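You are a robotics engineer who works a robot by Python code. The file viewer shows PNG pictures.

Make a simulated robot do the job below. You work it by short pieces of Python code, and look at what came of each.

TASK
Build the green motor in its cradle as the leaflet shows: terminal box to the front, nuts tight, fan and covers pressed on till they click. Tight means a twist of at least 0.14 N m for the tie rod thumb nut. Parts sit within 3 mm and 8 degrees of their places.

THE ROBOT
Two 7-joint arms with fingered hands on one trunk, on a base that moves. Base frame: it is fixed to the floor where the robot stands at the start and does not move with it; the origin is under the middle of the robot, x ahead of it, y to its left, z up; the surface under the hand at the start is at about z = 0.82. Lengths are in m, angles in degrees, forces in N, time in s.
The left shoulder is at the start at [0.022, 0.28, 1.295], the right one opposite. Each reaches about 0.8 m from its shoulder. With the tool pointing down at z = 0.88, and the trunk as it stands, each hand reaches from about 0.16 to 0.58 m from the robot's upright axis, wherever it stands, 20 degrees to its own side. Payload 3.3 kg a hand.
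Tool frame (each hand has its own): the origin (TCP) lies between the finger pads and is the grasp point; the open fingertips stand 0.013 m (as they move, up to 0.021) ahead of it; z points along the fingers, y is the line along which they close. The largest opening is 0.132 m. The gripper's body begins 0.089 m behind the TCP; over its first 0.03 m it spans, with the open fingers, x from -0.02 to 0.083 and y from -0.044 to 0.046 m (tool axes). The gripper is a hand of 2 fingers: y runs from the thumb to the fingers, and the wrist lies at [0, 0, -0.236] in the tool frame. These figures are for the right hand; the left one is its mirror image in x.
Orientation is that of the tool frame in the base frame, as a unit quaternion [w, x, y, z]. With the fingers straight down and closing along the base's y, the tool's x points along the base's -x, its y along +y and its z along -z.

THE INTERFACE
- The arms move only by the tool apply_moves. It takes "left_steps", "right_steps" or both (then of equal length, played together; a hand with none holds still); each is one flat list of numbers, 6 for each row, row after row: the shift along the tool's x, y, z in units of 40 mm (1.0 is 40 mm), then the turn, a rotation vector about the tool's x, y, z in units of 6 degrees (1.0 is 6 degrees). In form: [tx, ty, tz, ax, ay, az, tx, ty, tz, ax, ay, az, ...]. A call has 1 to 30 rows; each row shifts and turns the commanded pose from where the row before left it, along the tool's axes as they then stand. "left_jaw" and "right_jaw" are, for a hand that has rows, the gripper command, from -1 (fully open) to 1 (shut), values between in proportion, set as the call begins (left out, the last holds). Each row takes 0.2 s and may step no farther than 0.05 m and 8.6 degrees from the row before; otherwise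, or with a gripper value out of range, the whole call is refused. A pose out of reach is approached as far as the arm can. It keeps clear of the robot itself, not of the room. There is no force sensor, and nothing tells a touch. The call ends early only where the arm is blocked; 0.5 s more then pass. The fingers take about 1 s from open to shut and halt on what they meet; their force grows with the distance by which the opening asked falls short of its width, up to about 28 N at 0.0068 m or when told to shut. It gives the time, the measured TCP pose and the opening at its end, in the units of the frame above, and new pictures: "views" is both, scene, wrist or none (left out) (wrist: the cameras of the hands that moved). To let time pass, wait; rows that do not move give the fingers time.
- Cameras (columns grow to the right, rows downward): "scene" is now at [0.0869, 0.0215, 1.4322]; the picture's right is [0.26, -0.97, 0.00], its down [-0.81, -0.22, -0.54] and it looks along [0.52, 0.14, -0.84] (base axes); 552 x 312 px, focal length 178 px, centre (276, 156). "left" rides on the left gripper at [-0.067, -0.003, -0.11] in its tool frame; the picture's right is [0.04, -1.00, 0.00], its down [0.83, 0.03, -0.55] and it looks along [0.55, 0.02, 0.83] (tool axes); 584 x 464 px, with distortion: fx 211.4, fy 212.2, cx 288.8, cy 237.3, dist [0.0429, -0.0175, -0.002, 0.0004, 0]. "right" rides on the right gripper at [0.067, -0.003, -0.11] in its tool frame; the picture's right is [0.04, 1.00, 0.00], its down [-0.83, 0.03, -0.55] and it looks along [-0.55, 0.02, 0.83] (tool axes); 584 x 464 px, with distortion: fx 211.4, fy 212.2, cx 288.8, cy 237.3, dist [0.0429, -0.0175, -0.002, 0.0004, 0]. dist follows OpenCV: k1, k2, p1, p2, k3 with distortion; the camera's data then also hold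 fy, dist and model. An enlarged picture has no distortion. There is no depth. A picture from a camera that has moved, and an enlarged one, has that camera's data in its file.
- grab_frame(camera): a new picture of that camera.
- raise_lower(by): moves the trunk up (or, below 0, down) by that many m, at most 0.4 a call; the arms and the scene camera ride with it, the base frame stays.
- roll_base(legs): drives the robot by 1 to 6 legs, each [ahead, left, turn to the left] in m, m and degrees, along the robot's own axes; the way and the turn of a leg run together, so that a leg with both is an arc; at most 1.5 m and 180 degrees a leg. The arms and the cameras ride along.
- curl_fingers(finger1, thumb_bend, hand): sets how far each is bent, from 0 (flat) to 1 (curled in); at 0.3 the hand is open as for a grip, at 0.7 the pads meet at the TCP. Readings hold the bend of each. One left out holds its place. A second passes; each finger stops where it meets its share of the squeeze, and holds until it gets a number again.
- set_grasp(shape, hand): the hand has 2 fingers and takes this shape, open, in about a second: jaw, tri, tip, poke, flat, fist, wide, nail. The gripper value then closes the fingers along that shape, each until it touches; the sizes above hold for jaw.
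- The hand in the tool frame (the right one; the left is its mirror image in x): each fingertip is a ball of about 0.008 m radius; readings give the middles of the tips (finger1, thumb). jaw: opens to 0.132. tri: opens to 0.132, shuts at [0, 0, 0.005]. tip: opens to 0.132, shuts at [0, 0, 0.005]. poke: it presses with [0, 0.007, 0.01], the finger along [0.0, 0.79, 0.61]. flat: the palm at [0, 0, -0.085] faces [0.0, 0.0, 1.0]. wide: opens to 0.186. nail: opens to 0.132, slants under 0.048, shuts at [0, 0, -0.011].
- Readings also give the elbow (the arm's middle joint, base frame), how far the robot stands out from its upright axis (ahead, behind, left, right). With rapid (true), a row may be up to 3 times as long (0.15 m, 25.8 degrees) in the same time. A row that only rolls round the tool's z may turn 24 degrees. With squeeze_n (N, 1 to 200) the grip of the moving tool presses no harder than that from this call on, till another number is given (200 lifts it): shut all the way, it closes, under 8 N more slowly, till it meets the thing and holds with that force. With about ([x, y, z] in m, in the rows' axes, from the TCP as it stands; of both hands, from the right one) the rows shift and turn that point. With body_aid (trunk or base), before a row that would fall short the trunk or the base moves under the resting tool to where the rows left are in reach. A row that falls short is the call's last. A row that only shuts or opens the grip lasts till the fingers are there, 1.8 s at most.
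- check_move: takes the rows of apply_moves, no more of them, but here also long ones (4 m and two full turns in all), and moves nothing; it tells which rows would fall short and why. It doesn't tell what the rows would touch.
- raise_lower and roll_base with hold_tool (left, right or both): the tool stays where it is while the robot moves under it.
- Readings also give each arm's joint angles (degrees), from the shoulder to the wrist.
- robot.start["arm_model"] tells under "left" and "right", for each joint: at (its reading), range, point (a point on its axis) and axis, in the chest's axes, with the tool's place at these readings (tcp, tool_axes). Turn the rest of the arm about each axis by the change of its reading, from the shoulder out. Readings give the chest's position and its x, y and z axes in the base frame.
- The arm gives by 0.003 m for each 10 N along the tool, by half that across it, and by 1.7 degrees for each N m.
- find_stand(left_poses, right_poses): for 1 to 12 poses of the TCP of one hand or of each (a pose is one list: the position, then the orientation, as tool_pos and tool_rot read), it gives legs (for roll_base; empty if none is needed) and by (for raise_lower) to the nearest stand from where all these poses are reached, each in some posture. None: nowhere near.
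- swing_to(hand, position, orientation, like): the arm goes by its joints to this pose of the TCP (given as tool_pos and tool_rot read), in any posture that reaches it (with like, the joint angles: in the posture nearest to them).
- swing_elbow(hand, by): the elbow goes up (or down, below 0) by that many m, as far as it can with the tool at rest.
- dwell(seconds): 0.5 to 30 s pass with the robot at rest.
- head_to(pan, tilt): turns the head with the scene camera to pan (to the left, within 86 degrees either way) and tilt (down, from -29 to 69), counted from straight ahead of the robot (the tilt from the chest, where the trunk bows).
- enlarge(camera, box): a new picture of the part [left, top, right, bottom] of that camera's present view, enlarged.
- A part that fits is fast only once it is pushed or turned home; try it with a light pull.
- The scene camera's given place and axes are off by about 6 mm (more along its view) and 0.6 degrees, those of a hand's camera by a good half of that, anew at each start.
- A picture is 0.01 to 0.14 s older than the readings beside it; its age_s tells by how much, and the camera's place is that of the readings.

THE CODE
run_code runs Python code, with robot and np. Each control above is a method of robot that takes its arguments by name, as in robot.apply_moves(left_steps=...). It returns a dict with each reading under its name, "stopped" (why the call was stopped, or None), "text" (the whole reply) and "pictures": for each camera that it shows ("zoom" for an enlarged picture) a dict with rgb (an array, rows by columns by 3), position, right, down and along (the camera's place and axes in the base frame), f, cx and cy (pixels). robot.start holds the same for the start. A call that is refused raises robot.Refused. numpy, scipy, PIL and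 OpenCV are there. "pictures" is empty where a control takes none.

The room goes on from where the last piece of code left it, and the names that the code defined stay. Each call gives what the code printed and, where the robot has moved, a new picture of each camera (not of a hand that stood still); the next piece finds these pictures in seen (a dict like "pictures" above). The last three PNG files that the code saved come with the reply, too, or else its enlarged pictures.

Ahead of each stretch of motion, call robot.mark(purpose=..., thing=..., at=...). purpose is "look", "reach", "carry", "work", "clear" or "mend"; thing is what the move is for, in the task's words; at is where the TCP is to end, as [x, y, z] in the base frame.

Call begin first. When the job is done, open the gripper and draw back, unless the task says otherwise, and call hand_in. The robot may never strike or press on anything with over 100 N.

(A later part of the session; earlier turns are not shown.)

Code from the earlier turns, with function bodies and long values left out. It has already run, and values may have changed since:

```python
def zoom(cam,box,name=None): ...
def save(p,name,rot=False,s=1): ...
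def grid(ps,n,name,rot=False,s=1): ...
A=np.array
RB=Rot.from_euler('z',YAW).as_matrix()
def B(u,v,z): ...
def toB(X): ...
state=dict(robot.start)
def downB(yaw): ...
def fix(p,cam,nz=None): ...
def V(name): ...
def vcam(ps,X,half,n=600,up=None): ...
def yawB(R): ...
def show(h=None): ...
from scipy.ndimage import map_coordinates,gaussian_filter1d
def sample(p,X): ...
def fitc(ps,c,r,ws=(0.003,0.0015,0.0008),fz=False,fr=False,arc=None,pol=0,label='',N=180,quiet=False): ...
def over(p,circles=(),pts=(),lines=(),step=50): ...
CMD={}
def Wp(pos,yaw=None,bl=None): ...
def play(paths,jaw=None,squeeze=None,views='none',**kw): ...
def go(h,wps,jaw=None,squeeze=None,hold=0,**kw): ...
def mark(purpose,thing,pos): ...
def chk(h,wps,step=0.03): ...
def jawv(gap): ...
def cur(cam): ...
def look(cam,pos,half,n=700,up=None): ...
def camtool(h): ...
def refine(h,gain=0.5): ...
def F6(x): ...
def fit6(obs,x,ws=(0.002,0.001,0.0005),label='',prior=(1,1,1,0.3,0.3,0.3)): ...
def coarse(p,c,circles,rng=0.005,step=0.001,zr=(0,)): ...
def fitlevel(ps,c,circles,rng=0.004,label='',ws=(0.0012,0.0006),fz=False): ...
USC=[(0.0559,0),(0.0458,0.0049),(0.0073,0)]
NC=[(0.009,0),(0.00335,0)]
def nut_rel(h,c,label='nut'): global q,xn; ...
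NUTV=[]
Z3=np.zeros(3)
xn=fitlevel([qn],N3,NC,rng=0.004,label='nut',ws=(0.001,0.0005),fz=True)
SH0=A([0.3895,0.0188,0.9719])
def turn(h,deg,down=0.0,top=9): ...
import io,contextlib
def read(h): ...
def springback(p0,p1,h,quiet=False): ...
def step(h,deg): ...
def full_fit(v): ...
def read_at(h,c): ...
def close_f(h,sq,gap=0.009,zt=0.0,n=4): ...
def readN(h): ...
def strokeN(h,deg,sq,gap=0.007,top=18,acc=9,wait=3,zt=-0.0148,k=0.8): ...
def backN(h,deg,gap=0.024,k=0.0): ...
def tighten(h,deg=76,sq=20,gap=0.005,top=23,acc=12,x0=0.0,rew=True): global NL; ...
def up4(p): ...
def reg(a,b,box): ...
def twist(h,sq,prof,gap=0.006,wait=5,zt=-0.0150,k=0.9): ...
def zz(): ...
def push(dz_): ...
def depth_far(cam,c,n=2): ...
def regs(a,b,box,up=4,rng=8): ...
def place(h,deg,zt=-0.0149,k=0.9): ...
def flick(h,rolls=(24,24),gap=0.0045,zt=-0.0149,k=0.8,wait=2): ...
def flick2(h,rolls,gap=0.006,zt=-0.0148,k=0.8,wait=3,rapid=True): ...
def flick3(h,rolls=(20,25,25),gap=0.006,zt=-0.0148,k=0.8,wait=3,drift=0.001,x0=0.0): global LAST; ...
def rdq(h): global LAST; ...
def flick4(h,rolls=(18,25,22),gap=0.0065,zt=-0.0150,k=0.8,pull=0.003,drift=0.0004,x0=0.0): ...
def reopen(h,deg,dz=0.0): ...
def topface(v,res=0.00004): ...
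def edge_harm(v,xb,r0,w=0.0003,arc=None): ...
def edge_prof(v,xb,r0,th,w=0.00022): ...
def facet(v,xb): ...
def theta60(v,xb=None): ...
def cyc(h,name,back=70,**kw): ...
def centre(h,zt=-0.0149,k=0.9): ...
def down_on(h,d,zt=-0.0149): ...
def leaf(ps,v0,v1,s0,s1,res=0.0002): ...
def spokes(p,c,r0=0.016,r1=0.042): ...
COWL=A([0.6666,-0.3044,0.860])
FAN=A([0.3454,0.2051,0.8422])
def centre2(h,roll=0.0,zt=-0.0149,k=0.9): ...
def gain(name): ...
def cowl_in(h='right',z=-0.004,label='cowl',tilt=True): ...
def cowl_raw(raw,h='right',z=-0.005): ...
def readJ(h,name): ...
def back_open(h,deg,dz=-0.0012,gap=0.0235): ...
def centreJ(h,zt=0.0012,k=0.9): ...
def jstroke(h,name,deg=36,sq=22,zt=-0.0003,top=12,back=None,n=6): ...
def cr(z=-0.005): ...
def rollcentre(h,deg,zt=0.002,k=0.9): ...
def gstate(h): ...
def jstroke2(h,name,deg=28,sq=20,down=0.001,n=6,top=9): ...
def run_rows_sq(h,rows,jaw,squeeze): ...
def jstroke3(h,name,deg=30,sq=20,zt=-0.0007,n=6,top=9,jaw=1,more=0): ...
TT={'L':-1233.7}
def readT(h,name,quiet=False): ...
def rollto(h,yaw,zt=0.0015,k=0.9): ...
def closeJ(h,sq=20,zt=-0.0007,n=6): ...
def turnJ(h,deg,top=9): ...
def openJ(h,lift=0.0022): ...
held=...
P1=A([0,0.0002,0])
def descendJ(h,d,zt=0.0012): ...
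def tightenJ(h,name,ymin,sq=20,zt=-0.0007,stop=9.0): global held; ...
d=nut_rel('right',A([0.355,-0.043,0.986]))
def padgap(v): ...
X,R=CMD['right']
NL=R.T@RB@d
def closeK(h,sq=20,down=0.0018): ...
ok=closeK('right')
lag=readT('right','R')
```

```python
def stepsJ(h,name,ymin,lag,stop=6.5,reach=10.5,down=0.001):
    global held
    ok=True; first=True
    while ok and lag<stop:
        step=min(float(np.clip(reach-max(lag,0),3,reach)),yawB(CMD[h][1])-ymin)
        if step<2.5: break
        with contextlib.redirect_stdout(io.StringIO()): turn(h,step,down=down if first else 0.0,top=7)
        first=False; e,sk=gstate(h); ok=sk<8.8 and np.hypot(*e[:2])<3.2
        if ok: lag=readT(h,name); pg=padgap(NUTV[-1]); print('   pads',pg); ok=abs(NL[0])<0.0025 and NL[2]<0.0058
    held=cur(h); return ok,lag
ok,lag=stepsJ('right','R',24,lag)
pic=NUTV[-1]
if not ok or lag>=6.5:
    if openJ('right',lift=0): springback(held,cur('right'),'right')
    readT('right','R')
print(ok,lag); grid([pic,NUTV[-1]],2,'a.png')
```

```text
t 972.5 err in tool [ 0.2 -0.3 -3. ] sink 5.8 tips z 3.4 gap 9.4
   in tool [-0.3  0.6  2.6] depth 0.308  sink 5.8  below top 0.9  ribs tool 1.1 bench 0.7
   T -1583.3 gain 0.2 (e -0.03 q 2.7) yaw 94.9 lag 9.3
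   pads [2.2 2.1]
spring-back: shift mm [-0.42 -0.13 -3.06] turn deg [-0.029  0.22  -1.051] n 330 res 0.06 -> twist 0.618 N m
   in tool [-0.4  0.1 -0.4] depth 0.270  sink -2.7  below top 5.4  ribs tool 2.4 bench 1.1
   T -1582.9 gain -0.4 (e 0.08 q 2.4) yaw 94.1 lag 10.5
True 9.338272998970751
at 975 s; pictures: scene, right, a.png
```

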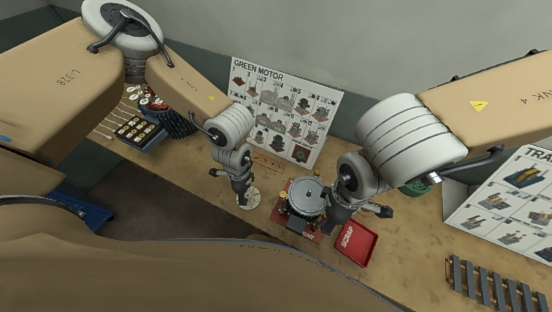

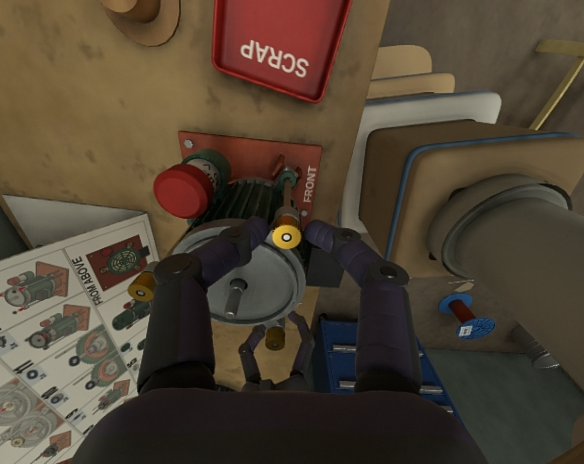

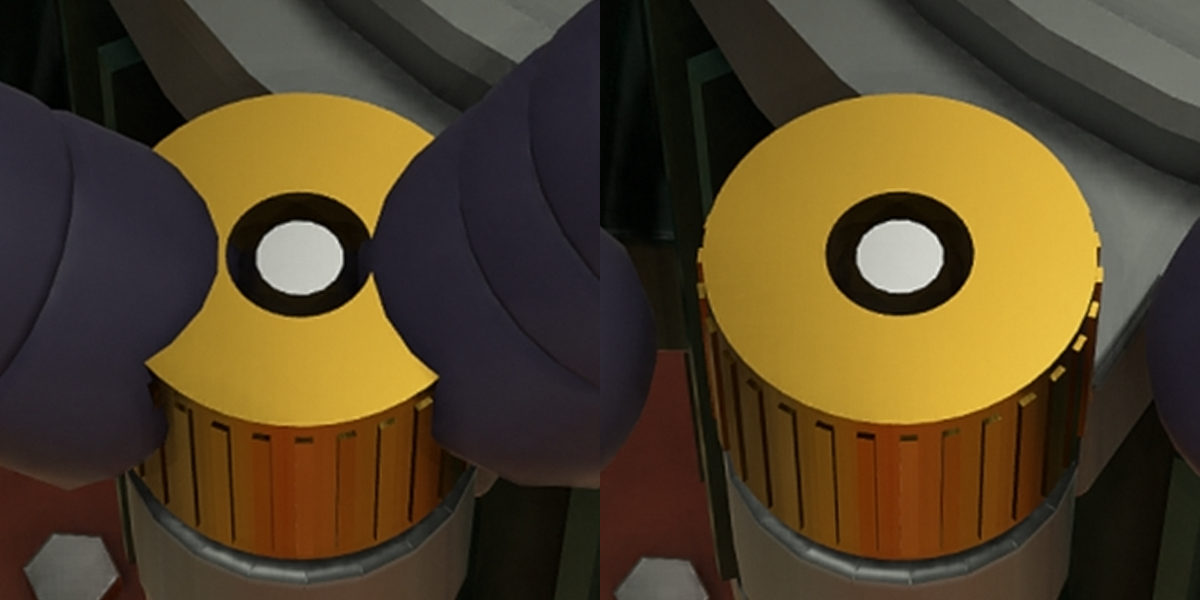

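```python
cB=A([0.4600,0.0188,0.9856])
mark('reach','thumb nut',(cB[0],cB[1],0.988))
X,R=CMD['right']; p=toB(X)
go('right',[Wp((p[0],p[1],1.022),R,0.015),Wp((cB[0],cB[1],1.022),15,0.012),Wp((cB[0],cB[1],1.007),15)],vmax=0.035,wmax=8.2,vend=0.008)
refine('right',1.0); d=nut_rel('right',cB)
descendJ('right',d,zt=0.0028); lag=readT('right','B'); show('right')
```

```text
right err mm [-0.68  0.54 -1.9 ] deg [-0.11 -0.11  0.12]
right B [0.4593 0.0193 1.0051] yaw 15.12 lean [ 0.11 -0.11] gap 0.0227 q [ 107.   -4. -110.   92.  -68.   16.   93.] tips [ 0.0002  0.0198  0.0054 -0.0002 -0.0196  0.0048] t 978.2
nut c [0.4587 0.0209 0.9864] lean,yaw [ 0.  0. -0.] med 0.02 inl 0.99 n 238
   nut top - TCP [-0.0007  0.0011 -0.0192] tool [0.0004 0.0013 0.0192] tips [[0.0002, 0.0198, 0.0054], [-0.0002, -0.0196, 0.0048]]
   in tool [-0.  -0.   2.7] depth 0.376  sink -2.7  below top 2.4  ribs tool 6.9 bench 10.7
   T -1573.3 gain 4.2 (e 0.13 q 1.8) yaw 15.1 lag -6.9
right B [0.4582 0.0212 0.9895] yaw 15.12 lean [ 0.11 -0.11] gap 0.0227 q [ 105.   -5. -111.   91.  -67.   14.   93.] tips [ 0.0002  0.0198  0.0054 -0.0002 -0.0196  0.0048] t 979.5
at 979 s; pictures: scene, right, 3847_zoom.png, 3849_zoom.png
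```

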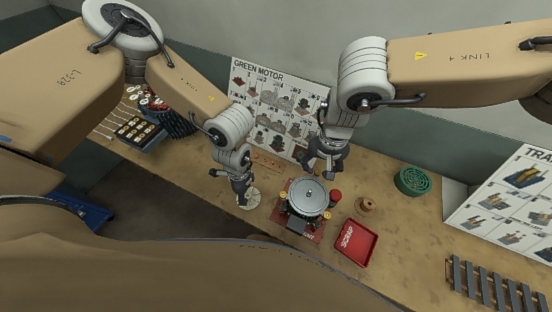

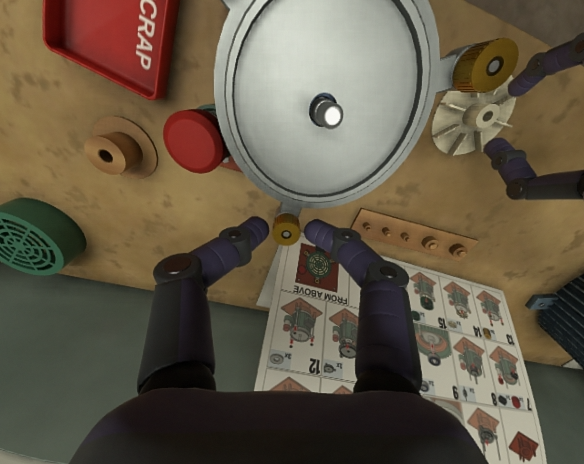

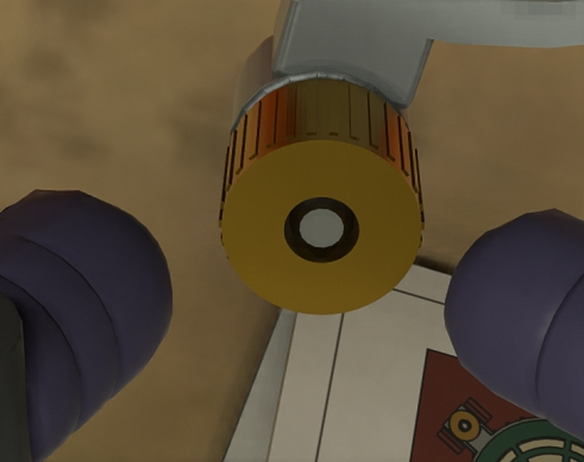

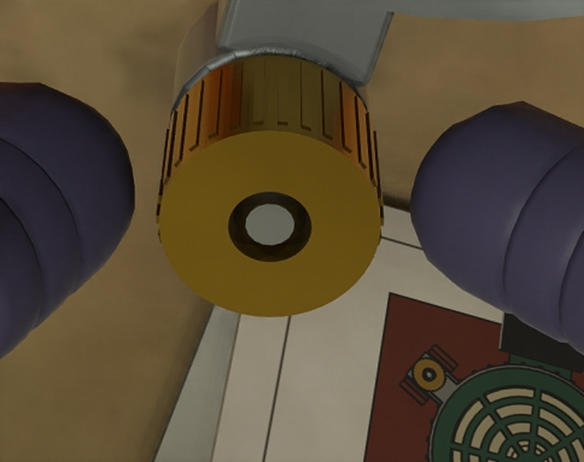

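```python
for i in range(4):
    X,R=camtool('right'); pf=fix(zoom('right',[256+i,206+i,322-i,264-i]),'right'); v=vcam([pf],B(*(xn[:3]-[0,0,0.004])),0.014,600,up=R@A([-1,0,-1.])); d_,lat,xb=full_fit(v); zs,a0=facet(v,xb)
    print(np.round(theta60(v,xb),2),[(round(abs(z),1),round(np.degrees(np.angle(z))/48%7.5,2)) for z in zs])
for i in (160,161,162,50,59):
    d_,lat,xb=full_fit(NUTV[i]); zs,a0=facet(NUTV[i],xb); print(i,np.round(theta60(NUTV[i],xb),2),[(round(abs(z),1),round(np.degrees(np.angle(z))/48%7.5,2)) for z in zs])
save(v,'a.png')
```

```text
[46.69 -0.02  1.73] [(np.float64(4.4), np.float64(1.55)), (np.float64(5.1), np.float64(1.55)), (np.float64(1.5), np.float64(1.63))]
[46.7   0.11  2.43] [(np.float64(7.8), np.float64(1.81)), (np.float64(4.7), np.float64(1.36)), (np.float64(3.7), np.float64(1.81))]
[46.7   0.06  2.22] [(np.float64(6.0), np.float64(2.0)), (np.float64(6.0), np.float64(1.16)), (np.float64(2.3), np.float64(1.81))]
[46.7  -0.17  2.43] [(np.float64(6.4), np.float64(1.55)), (np.float64(5.9), np.float64(1.27)), (np.float64(2.5), np.float64(1.46))]
160 [59.88  0.23  2.67] [(np.float64(9.1), np.float64(7.18)), (np.float64(8.6), np.float64(0.2)), (np.float64(2.0), np.float64(0.17))]
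161 [49.14  0.21  2.47] [(np.float64(4.7), np.float64(4.05)), (np.float64(8.9), np.float64(4.42)), (np.float64(2.7), np.float64(4.19))]
162 [50.91 -0.14  2.36] [(np.float64(6.0), np.float64(5.42)), (np.float64(9.2), np.float64(5.99)), (np.float64(1.9), np.float64(5.48))]
50 [4.41 0.16 2.5 ] [(np.float64(9.0), np.float64(4.64)), (np.float64(9.0), np.float64(4.13)), (np.float64(1.6), np.float64(4.79))]
59 [51.32  0.18  2.57] [(np.float64(10.7), np.float64(6.68)), (np.float64(5.8), np.float64(6.31)), (np.float64(2.6), np.float64(6.16))]
at 979 s; pictures: a.png
```

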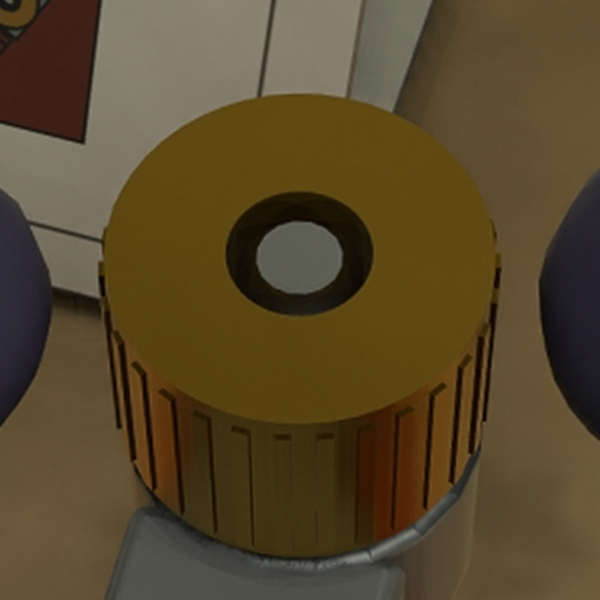

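```python
TT['B']=-1573.3
mark('work','thumb nut',(cB[0],cB[1],0.989))
rollto('right',8.8,zt=0.0023); lag=readT('right','B')
ok=closeK('right',down=0.0024)
if ok:
    lag=readT('right','B'); print(padgap(NUTV[-1])); pic0=NUTV[-1]
    ok=abs(NL[0])<0.002
if ok: ok,lag=stepsJ('right','B',-40,lag,down=0.0005)
pic=NUTV[-1]
if not ok or lag>=6.5:
    if openJ('right',lift=0): springback(held,cur('right'),'right')
    readT('right','B')
print(ok,lag); grid([pic0,pic,NUTV[-1]],3,'a.png')
```

```text
in tool [-1.2  0.3  2.4] depth 0.379  sink -2.7  below top 2.7  ribs tool 0.7 bench 10.7
   T -1573.3 gain -0.0 (e -0.10 q 2.1) yaw 9.2 lag -1.0
   t 982.1 err in tool [-0.7 -0.6 -4.5] sink 7.2 tips z 4.9 gap 3.1
   in tool [-0.5  1.5  5.1] depth 0.307  sink 7.2  below top -0.2  ribs tool 0.7 bench 11.1
   T -1572.9 gain -0.4 (e -0.04 q 2.1) yaw 8.8 lag -0.2
[2.1 2.1]
   t 983.0 err in tool [ 0.4 -1.6 -3.6] sink 7.2 tips z 4.9 gap 2.9
   in tool [-0.4  1.5  3.2] depth 0.253  sink 7.2  below top 1.7  ribs tool 9.3 bench 10.2
   T -1573.8 gain 0.9 (e -0.12 q 2.6) yaw -0.8 lag 8.5
   pads [2.6 2.7]
spring-back: shift mm [-0.29  1.65 -2.58] turn deg [ 0.023 -0.028 -0.777] n 455 res 0.06 -> twist 0.457 N m
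   in tool [-0.6 -0.1  0.5] depth 0.393  sink -3.2  below top 4.0  ribs tool 10.4 bench 9.5
   T -1574.5 gain 0.7 (e 0.09 q 2.4) yaw -1.6 lag 8.6
True 8.4860578643204
at 984 s; pictures: scene, right, a.png
```

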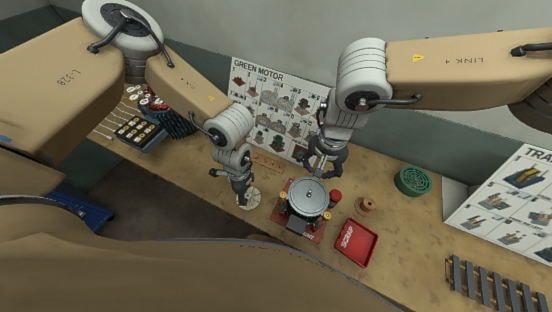

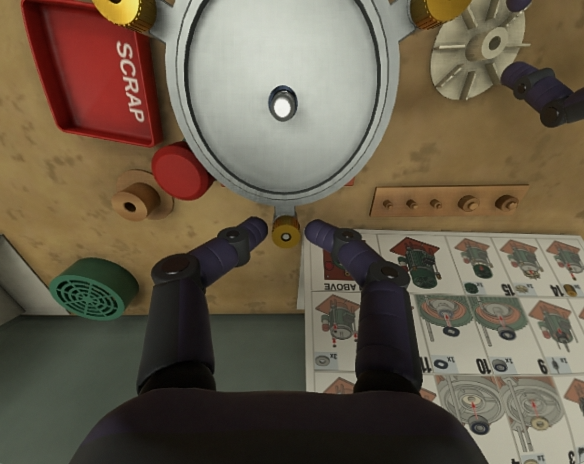

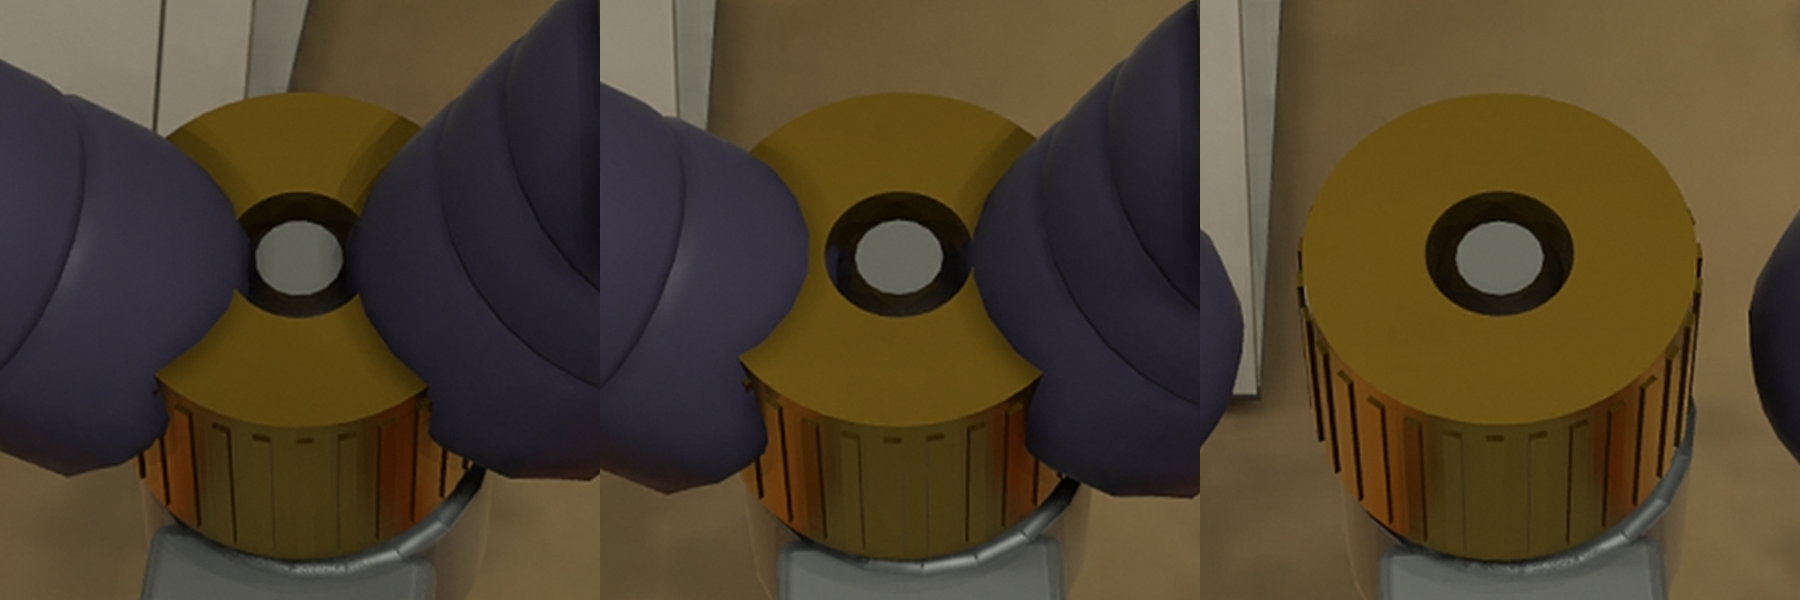

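```python
mark('clear','thumb nut',(cB[0],cB[1],1.035))
X,R=CMD['right']; p=toB(X)
go('right',[Wp((p[0],p[1],1.012),R,0.01),Wp((p[0]-0.004,p[1]-0.004,1.035),R)],vmax=0.02)
refine('right',1.0)
def far_theta(h,c,n=3):
    out=[]
    for i in range(n):
        q=look(h,c,0.016+0.001*i,700)
        with contextlib.redirect_stdout(io.StringIO()): x=fitlevel([q],A(c),NC,rng=0.004,ws=(0.001,0.0005,0.0003))
        v=look(h,x[:3]-[0,0,0.004],0.014,600)
        try:
            d_,lat,xb=full_fit(v); out.append(np.round(np.r_[d_,theta60(v,xb)],2))
        except Exception as ex: out.append(str(ex))
    print(x[:3],*out); return v
vL=far_theta('right',[0.3535,0.078,0.986]); vR=far_theta('right',[0.355,-0.0425,0.986]); vB=far_theta('right',[0.459,0.020,0.986])
print('expected',[round(TT[k]%60,1) for k in 'LRB'])
grid([vL,vR,vB],3,'a.png')
```

```text
right err mm [0.43 0.76 0.8 ] deg [-0.03  0.14  0.01]
right B [0.4552 0.017  1.0358] yaw -1.69 lean [-0.02 -0.11] gap 0.025 q [ 112.   -3. -108.   94.  -70.   20.  111.] tips [ 0.0002  0.02    0.0052  0.0007 -0.0203  0.0039] t 985.2
[0.3532 0.0799 0.9854] [ 0.43 27.59  0.11  2.69] [ 0.43 27.59  0.12  2.65] [ 0.42 27.59  0.08  2.65]
[ 0.3553 -0.0413  0.9856] [ 0.41 37.24 -0.01  2.22] [ 0.41 37.24  0.04  2.24] [ 0.41 37.24  0.01  2.25]
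[0.4591 0.0211 0.9856] [ 0.4  45.55  0.    2.89] [ 0.4  45.55  0.06  2.9 ] [ 0.4  45.55 -0.04  2.86]
expected [np.float64(25.8), np.float64(37.1), np.float64(45.5)]
at 985 s; pictures: scene, right, a.png
```

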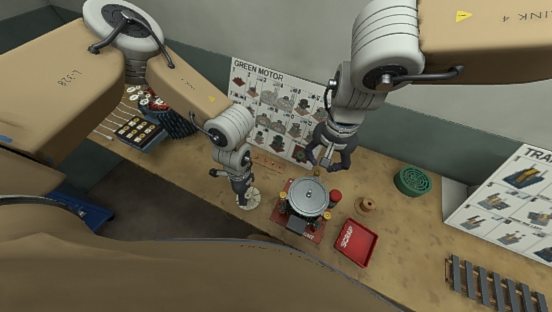

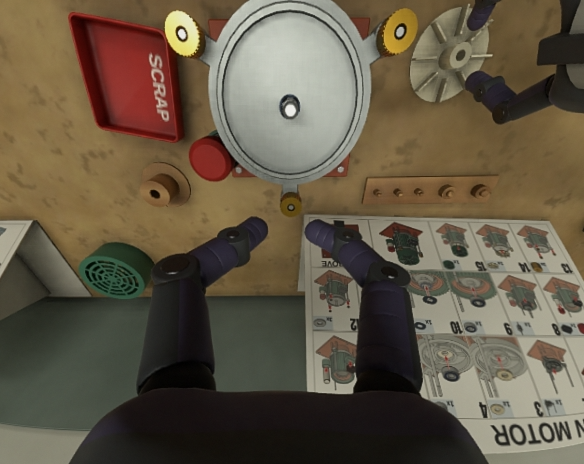

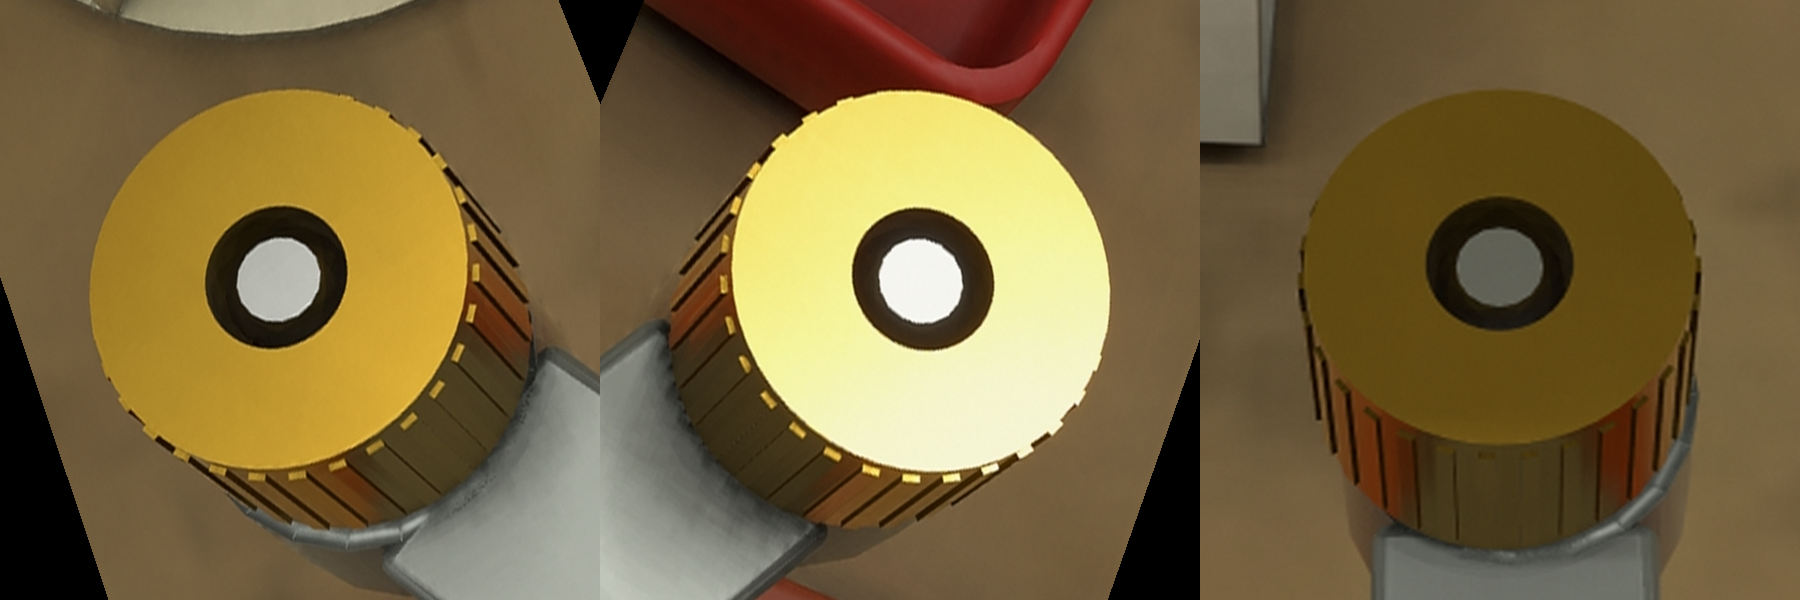

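```python
mark('reach','fan cowl',(COWL[0],COWL[1],0.90))
go('right',[Wp((0.62,-0.24,0.99),31,0.06),Wp((COWL[0],COWL[1],0.902),31)],jaw=jawv(0.128),squeeze=200,vmax=0.045)
refine('right',1.0); refine('left',1.0)
FC=[(0.01105,0),(0.0048,0),(0.04295,-0.0219)]
qf=look('left',FAN-[0,0,0.012],0.05,900)
xf=fit6([(qf,(0,0,dz),rr) for rr,dz in FC],np.r_[coarse(qf,FAN,FC,rng=0.004),0,0,0],ws=(0.001,0.0005,0.0003),label='fan',prior=(1,1,1,0.3,0.3,1e-6))
X,R=camtool('left'); d=xf[:3]-X; print(d,R.T@RB@d,state['left_fingertips'])
def blades(p,c,r0=0.024,r1=0.040,zs=np.arange(-0.016,-0.007,0.0005)):
    best=[]
    th=np.radians(np.arange(0,360,0.5)); rr=np.linspace(r0,r1,20)
    for z in zs:
        P=A(c[:3])+[0,0,z]+rr[None,:,None]*np.stack([np.cos(th),np.sin(th),0*th],1)[:,None,:]
        col,ok=sample(p,P@RB.T); g=col.mean(2).mean(1); g=g-gaussian_filter1d(g,10,mode='wrap'); f=np.median(g.reshape(8,90),0); f=gaussian_filter1d(f,1.5,mode='wrap')
        best.append((round(float(f.max()),1),round(float(z),4),np.argmax(f)*0.5))
    return sorted(best)[-3:]
print(blades(qf,xf)); save(over(qf,[np.r_[xf[:3]+[0,0,dz],rr] for rr,dz in FC]),'a.png')
```

```text
right err mm [-0.76  0.47 -1.  ] deg [ 0.24 -0.08 -0.1 ]
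right B [ 0.6658 -0.3039  0.901 ] yaw 30.90 lean [0.08 0.24] gap 0.1273 q [  92.   28. -129.   51.  -58.   24.   10.] tips [-0.0001  0.0714  0.0054  0.     -0.0718  0.0041] t 988.7
fan c [0.3468 0.2046 0.841 ] lean,yaw [-0.06 -0.02  0.  ] med 0.04 inl 1.00 n 333
[ 0.      0.0012 -0.0317] [-0.0012 -0.0005  0.0317] [[-0.0001, 0.0248, 0.0035], [0.0004, -0.0244, 0.0051]]
[(28.3, -0.0105, np.float64(2.5)), (28.8, -0.0115, np.float64(2.5)), (29.6, -0.011, np.float64(2.5))]
at 989 s; pictures: scene, right, a.png
```

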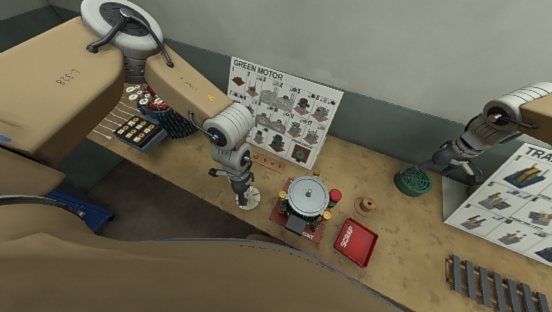

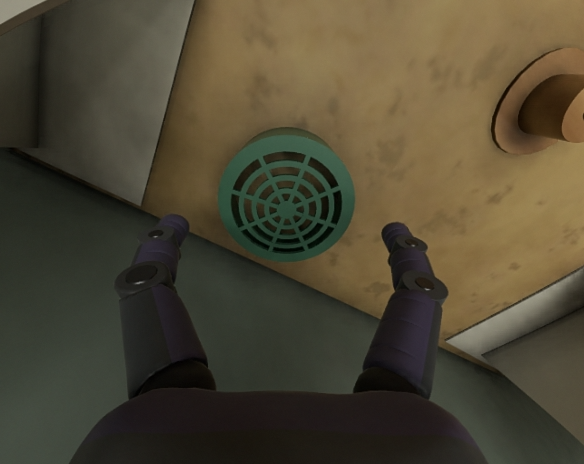

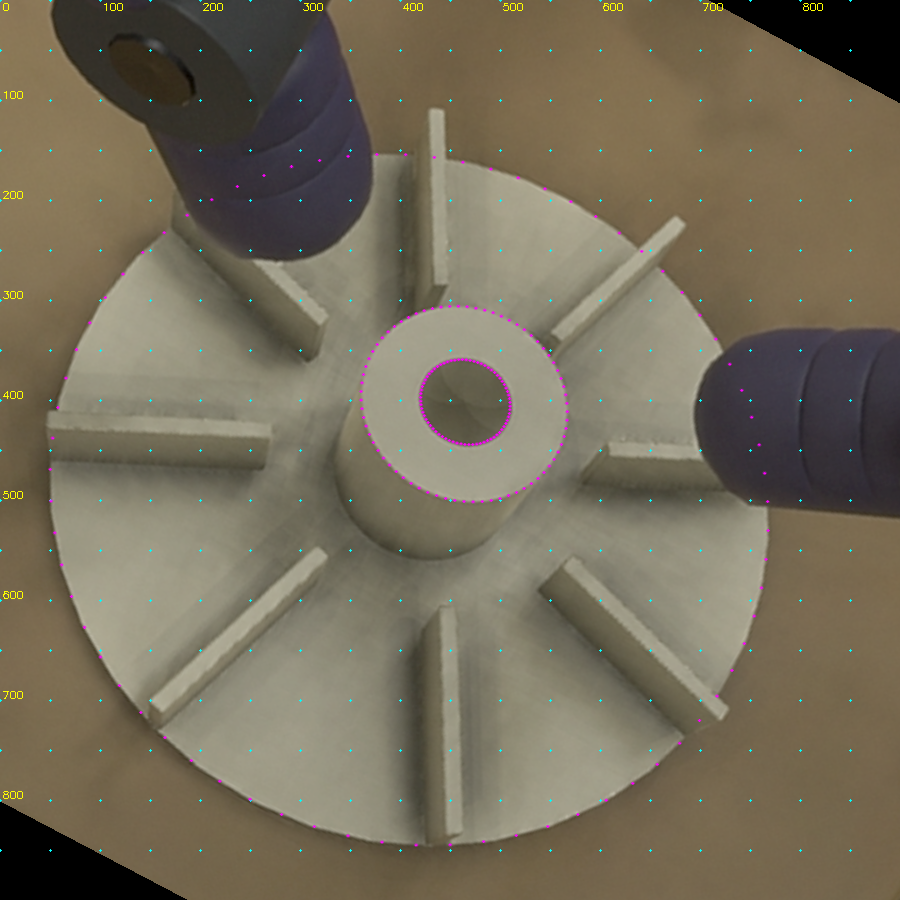

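```python
X,R=CMD['left']; R2=downB(115); G=toB(X)+d+[0,0,-0.0012]-toB(R2@A([0,0.0001,0]))
r=chk('left',[Wp(G,R2),Wp((G[0],G[1],1.0),R2,0.03),Wp((0.385,0.04,1.05),R2,0.02),Wp((0.39,0.0185,1.03),R2),Wp((0.39,0.0185,0.99),R2)])
mark('reach','fan',tuple(G))
go('left',[Wp((G[0],G[1],G[2]+0.014),R2,0.008),Wp(G,R2)],vmax=0.014,acc=0.008,vend=0.004)
def fan_in(h='left',z=-0.0012,label='fan'):
    global qf
    X,R=camtool(h); c=X+toB(R@A([0,0,z])); qf=look(h,c-[0,0,0.012],0.066,1100)
    c=coarse(qf,c,FC,rng=0.004,step=0.001,zr=(-0.002,0,0.002))
    x=fit6([(qf,(0,0,dz),rr) for rr,dz in FC],np.r_[c,0,0,0],ws=(0.0015,0.0006,0.0003),label=label,prior=(1,1,1,0.5,0.5,1e-6))
    l=R.T@RB@(x[:3]-X); print('   in tool',np.round(l*1e3,2)); return x,l
def fan_lines(x):
    th=np.linspace(0,2*np.pi,60); F=F6(x)
    return [x[:3]+(np.c_[rr*np.cos(th),rr*np.sin(th),np.full(60,dz)])@F.T for rr,dz in FC]
x,l=fan_in(); save(over(qf,lines=fan_lines(x)),'a.png')
```

```text
15 rows: every row is in reach
left err mm [-0.84 -0.62  0.26] deg [-0.18  0.15 -0.06]
left B [0.345  0.2045 0.8404] yaw 114.94 lean [-0.15 -0.18] gap 0.0332 q [  86.   14. -126.  111.  -56.  -17.   17.] tips [-0.0001  0.0248  0.0035  0.0004 -0.0244  0.0051] t 989.8
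fan c [0.3458 0.2047 0.8418] lean,yaw [-0.07 -0.07 -0.  ] med 0.04 inl 1.00 n 328
   in tool [-0.7   0.15 -0.85]
at 990 s; pictures: scene, left, a.png
```

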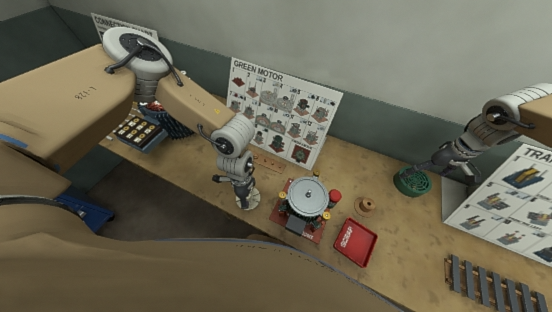

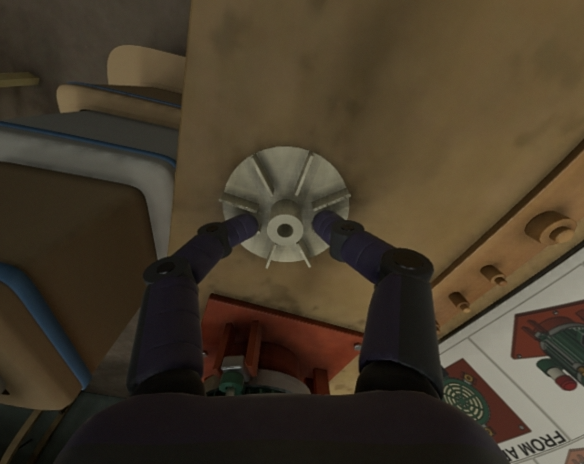

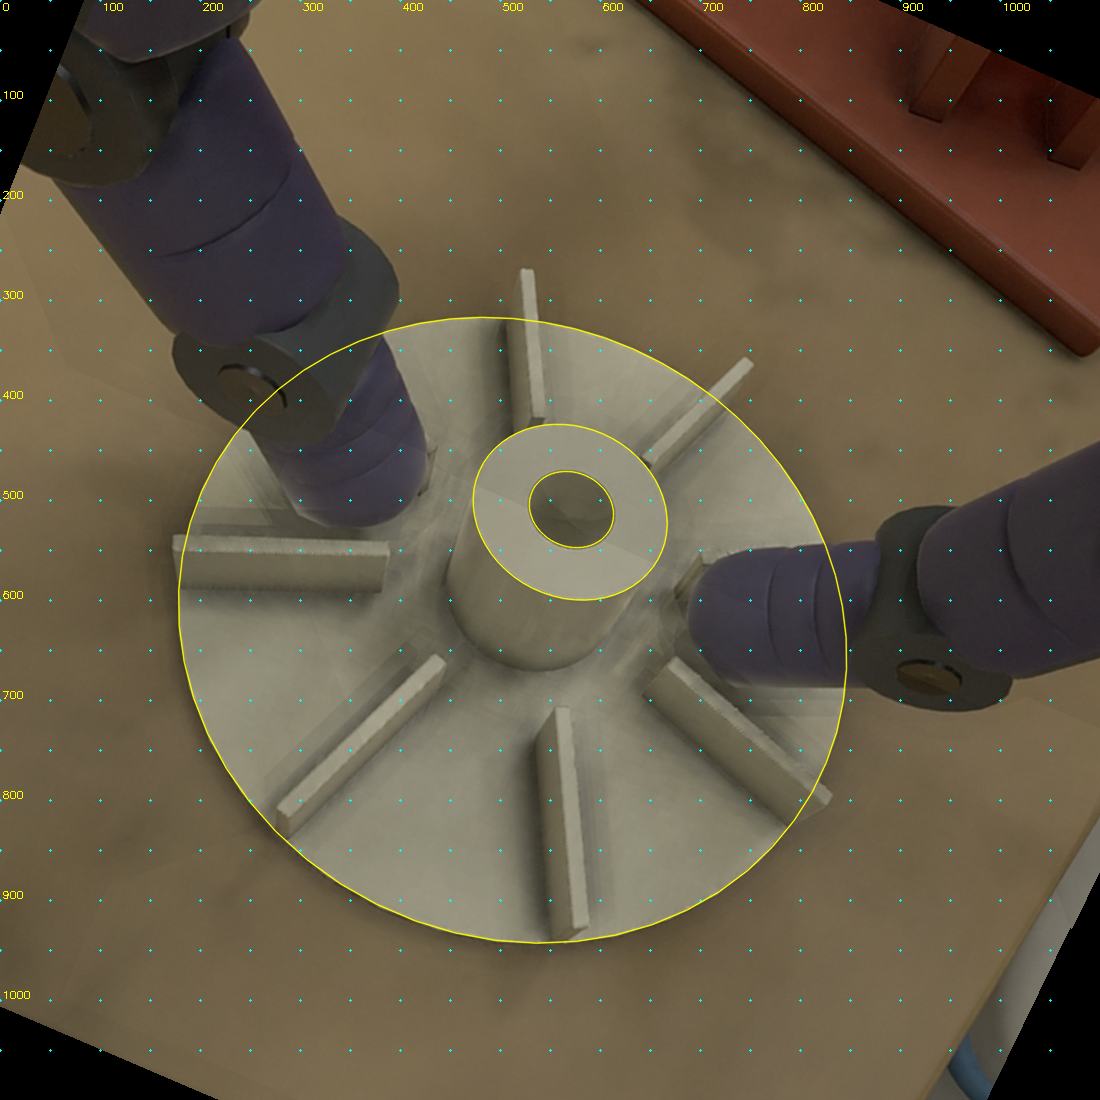

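```python
X,R=CMD['left']; Xn=X+R@A([-0.0006,0,0.0003])
play({'left':[(Xn,R)]*6},jaw={'left':1},squeeze=10)
x,l=fan_in(); print(blades(qf,x)[-1],state['left_fingertips']); save(over(qf,lines=fan_lines(x)),'a.png')
```

```text
left err mm [0.25 1.2  1.16] deg [-0.25  0.06 -0.06]
left B [0.3458 0.2068 0.841 ] yaw 114.94 lean [-0.06 -0.25] gap 0.0138 q [  86.   14. -126.  111.  -56.  -17.   17.] tips [ 0.      0.0179  0.0048 -0.0002 -0.0133  0.0051] t 991.6
fan c [0.3429 0.2041 0.8427] lean,yaw [ 0.06 -0.06 -0.  ] med 0.03 inl 0.99 n 316
   in tool [ 0.    2.91 -0.32]
(20.2, -0.0115, np.float64(2.5)) [[0.0, 0.0179, 0.0048], [-0.0002, -0.0133, 0.0051]]
at 992 s; pictures: scene, left, a.png
```

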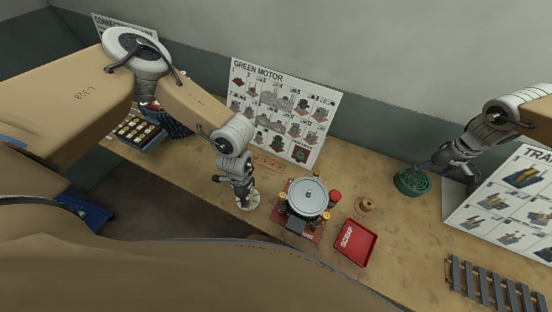

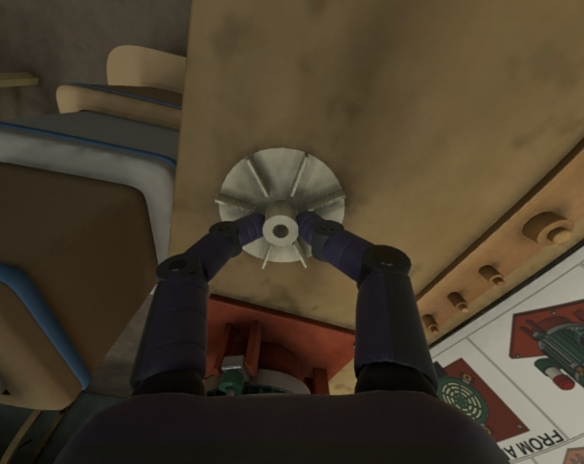

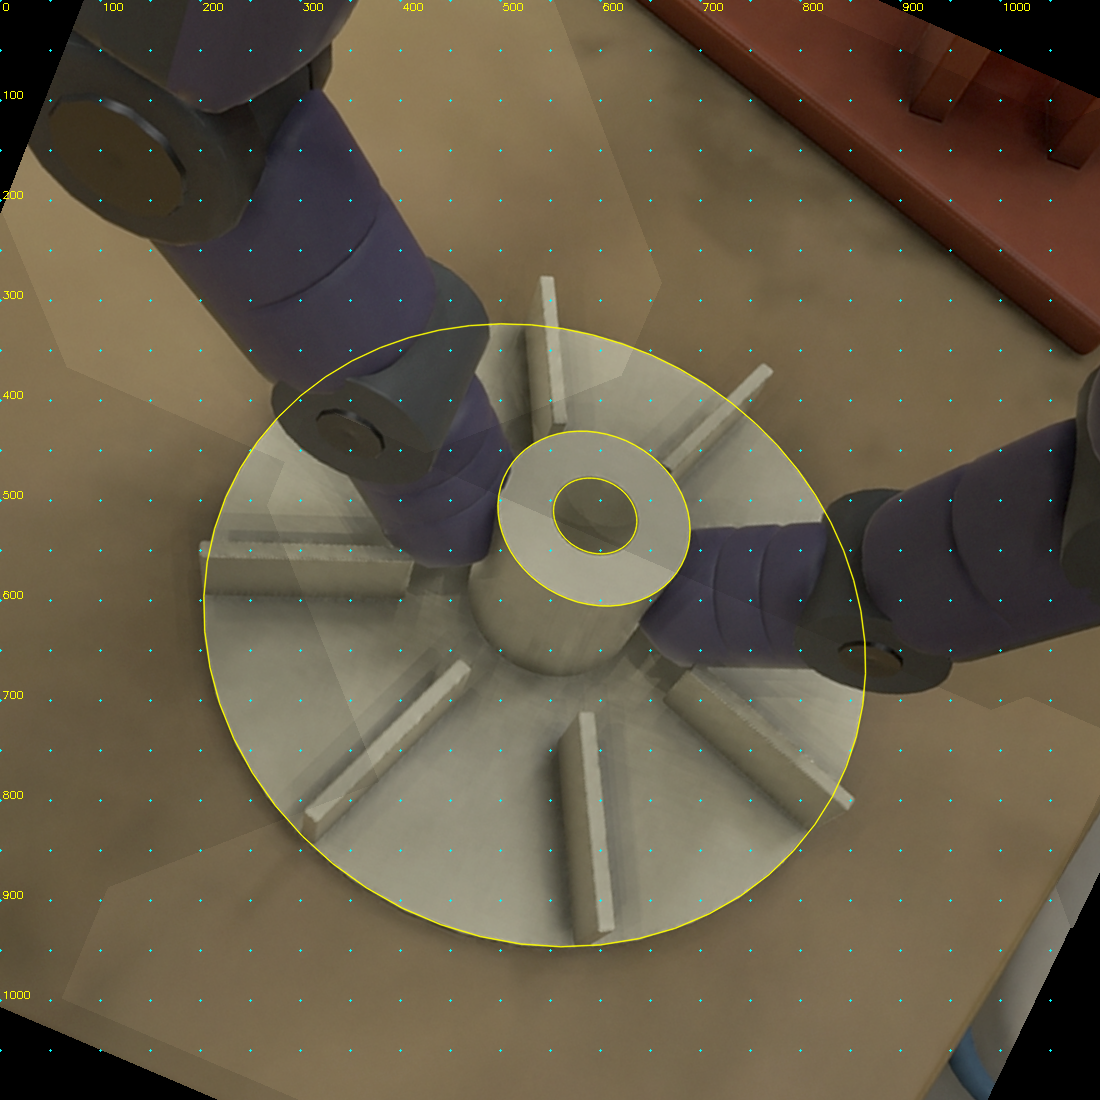

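```python
X,R=CMD['left']; p=toB(X); off=toB(R@l); T0=A([0.3897,0.0185,1.032])-off
mark('carry','fan',(T0[0],T0[1],1.004))
go('left',[Wp((p[0],p[1],0.99),R,0.05),Wp((0.372,0.09,1.05),R,0.04),Wp((T0[0],T0[1],1.046),R,0.012),Wp(T0,R)],vmax=0.032,acc=0.009,vend=0.005)
refine('left',1.0)
x,l=fan_in(z=l[2]); print(USC)
save(over(qf,lines=fan_lines(x)),'a.png')
```

```text
left err mm [-1.47 -0.18 -0.18] deg [-0.25  0.06 -0.06]
left B [0.3909 0.0196 1.0315] yaw 114.94 lean [-0.06 -0.25] gap 0.0139 q [ 111.  -15. -101.   94.  -72.   19.   34.] tips [ 0.      0.0179  0.0048 -0.0002 -0.0133  0.0051] t 995.9
fan c [0.3889 0.0183 1.0335] lean,yaw [0.56 0.2  0.  ] med 0.07 inl 0.99 n 304
   in tool [ 0.09  2.66 -0.38]
[(0.0559, 0), (0.0458, 0.0049), (0.0073, 0)]
at 996 s; pictures: scene, left, a.png
```

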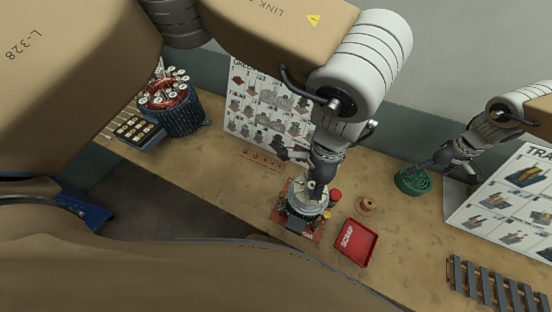

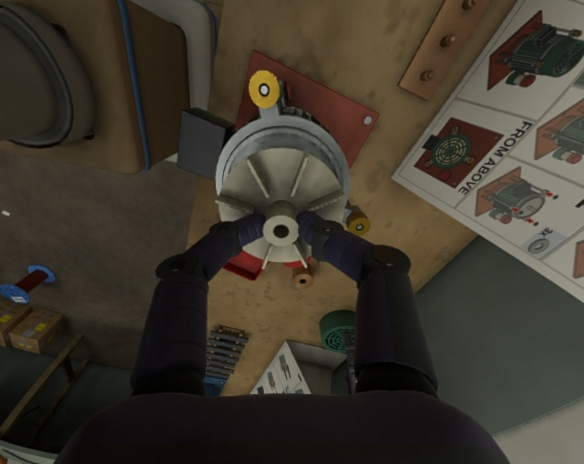

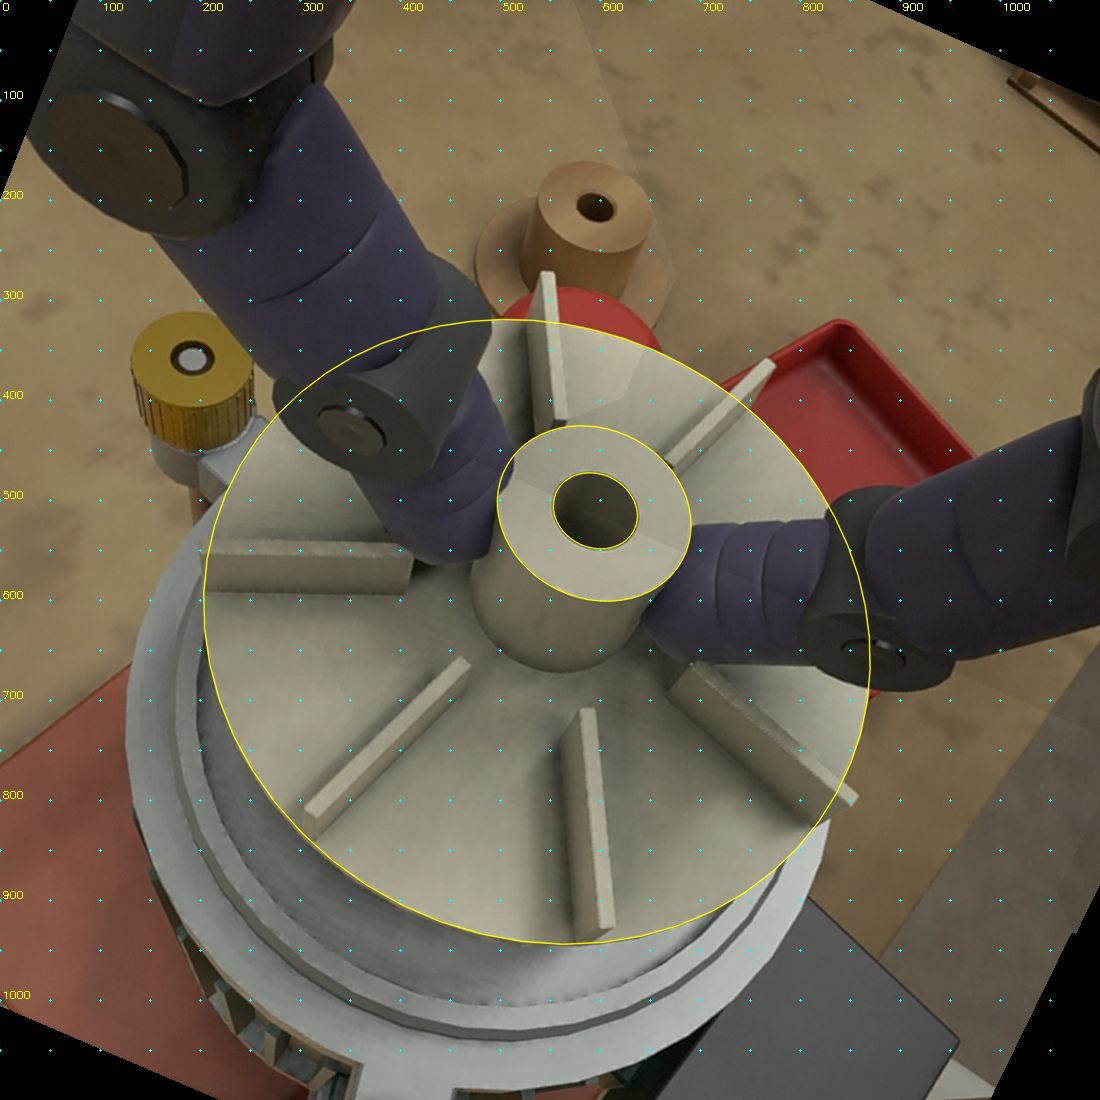

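```python
def shield_arc(h,az,half=85):
    q_=look(h,SH0,0.085,1100); c=coarse(q_,SH0,USC[:2],rng=0.003)
    x=fit6([(q_,(0,0,0),0.0559,(az-half,az+half)),(q_,(0,0,0.0049),0.0458,(az-60,az+60))],np.r_[c,0,0,0],ws=(0.0012,0.0006,0.0004),label='shield',prior=(1,1,1,1e-5,1e-5,1e-6))
    return x,q_
for nm in ('l66','l67'):
    vs=V(nm); p_=vcam(vs,B(*SH0),0.09,1000); xs=fit6([(p_,(0,0,dz),rr) for rr,dz in USC],np.r_[SH0,0,0,0],ws=(0.002,0.001,0.0005),label='shield '+nm,prior=(1,1,1,1,1,1e-6))
    p2=vcam(vs,B(0.3895,0.0185,1.0017),0.012,500); c0=coarse(p2,A([xs[0],xs[1],xs[2]+0.0298]),[(0.0031,0)],rng=0.002,step=0.0005); xt=fitc([p2],c0,0.0031,ws=(0.0006,0.0003),fz=True,label='tip'); print('   tip - shield',np.round((xt[:3]-xs[:3])*1e3,2))
xs,q_=shield_arc('left',115); xL=fitlevel([look('left',(0.3535,0.078,0.986),0.016,600)],A([0.3535,0.078,0.986]),NC,rng=0.004,label='nut L',ws=(0.001,0.0005,0.0003))
bot=x[:3]+F6(x)@[0,0,-0.024]; print('tip - fan bottom',np.round((xs[:3]+[0,0,0.0298]-bot)*1e3,2))
save(over(q_,[np.r_[xs[:3],0.0559],np.r_[xs[:3]+[0,0,0.0049],0.0458]]),'a.png')
```

```text
shield l66 c [0.39   0.0178 0.9717] lean,yaw [-0.04  0.09  0.  ] med 0.03 inl 0.98 n 217
tip c [0.39   0.0182 1.0015] dia 0.0065 med 0.05 inl 1.00 n 153
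   tip - shield [ 0.06  0.38 29.8 ]
shield l67 c [0.39   0.0175 0.9717] lean,yaw [-0.07  0.04 -0.  ] med 0.03 inl 0.96 n 211
tip c [0.3892 0.0188 1.0015] dia 0.0066 med 0.06 inl 0.90 n 102
   tip - shield [-0.81  1.32 29.8 ]
shield c [0.3881 0.0183 0.9723] lean,yaw [-0. -0.  0.] med 0.03 inl 0.99 n 213
nut L c [0.3523 0.079  0.9866] lean,yaw [0. 0. 0.] med 0.01 inl 1.00 n 238
tip - fan bottom [-0.53  0.08 -7.41]
at 996 s; pictures: a.png
```

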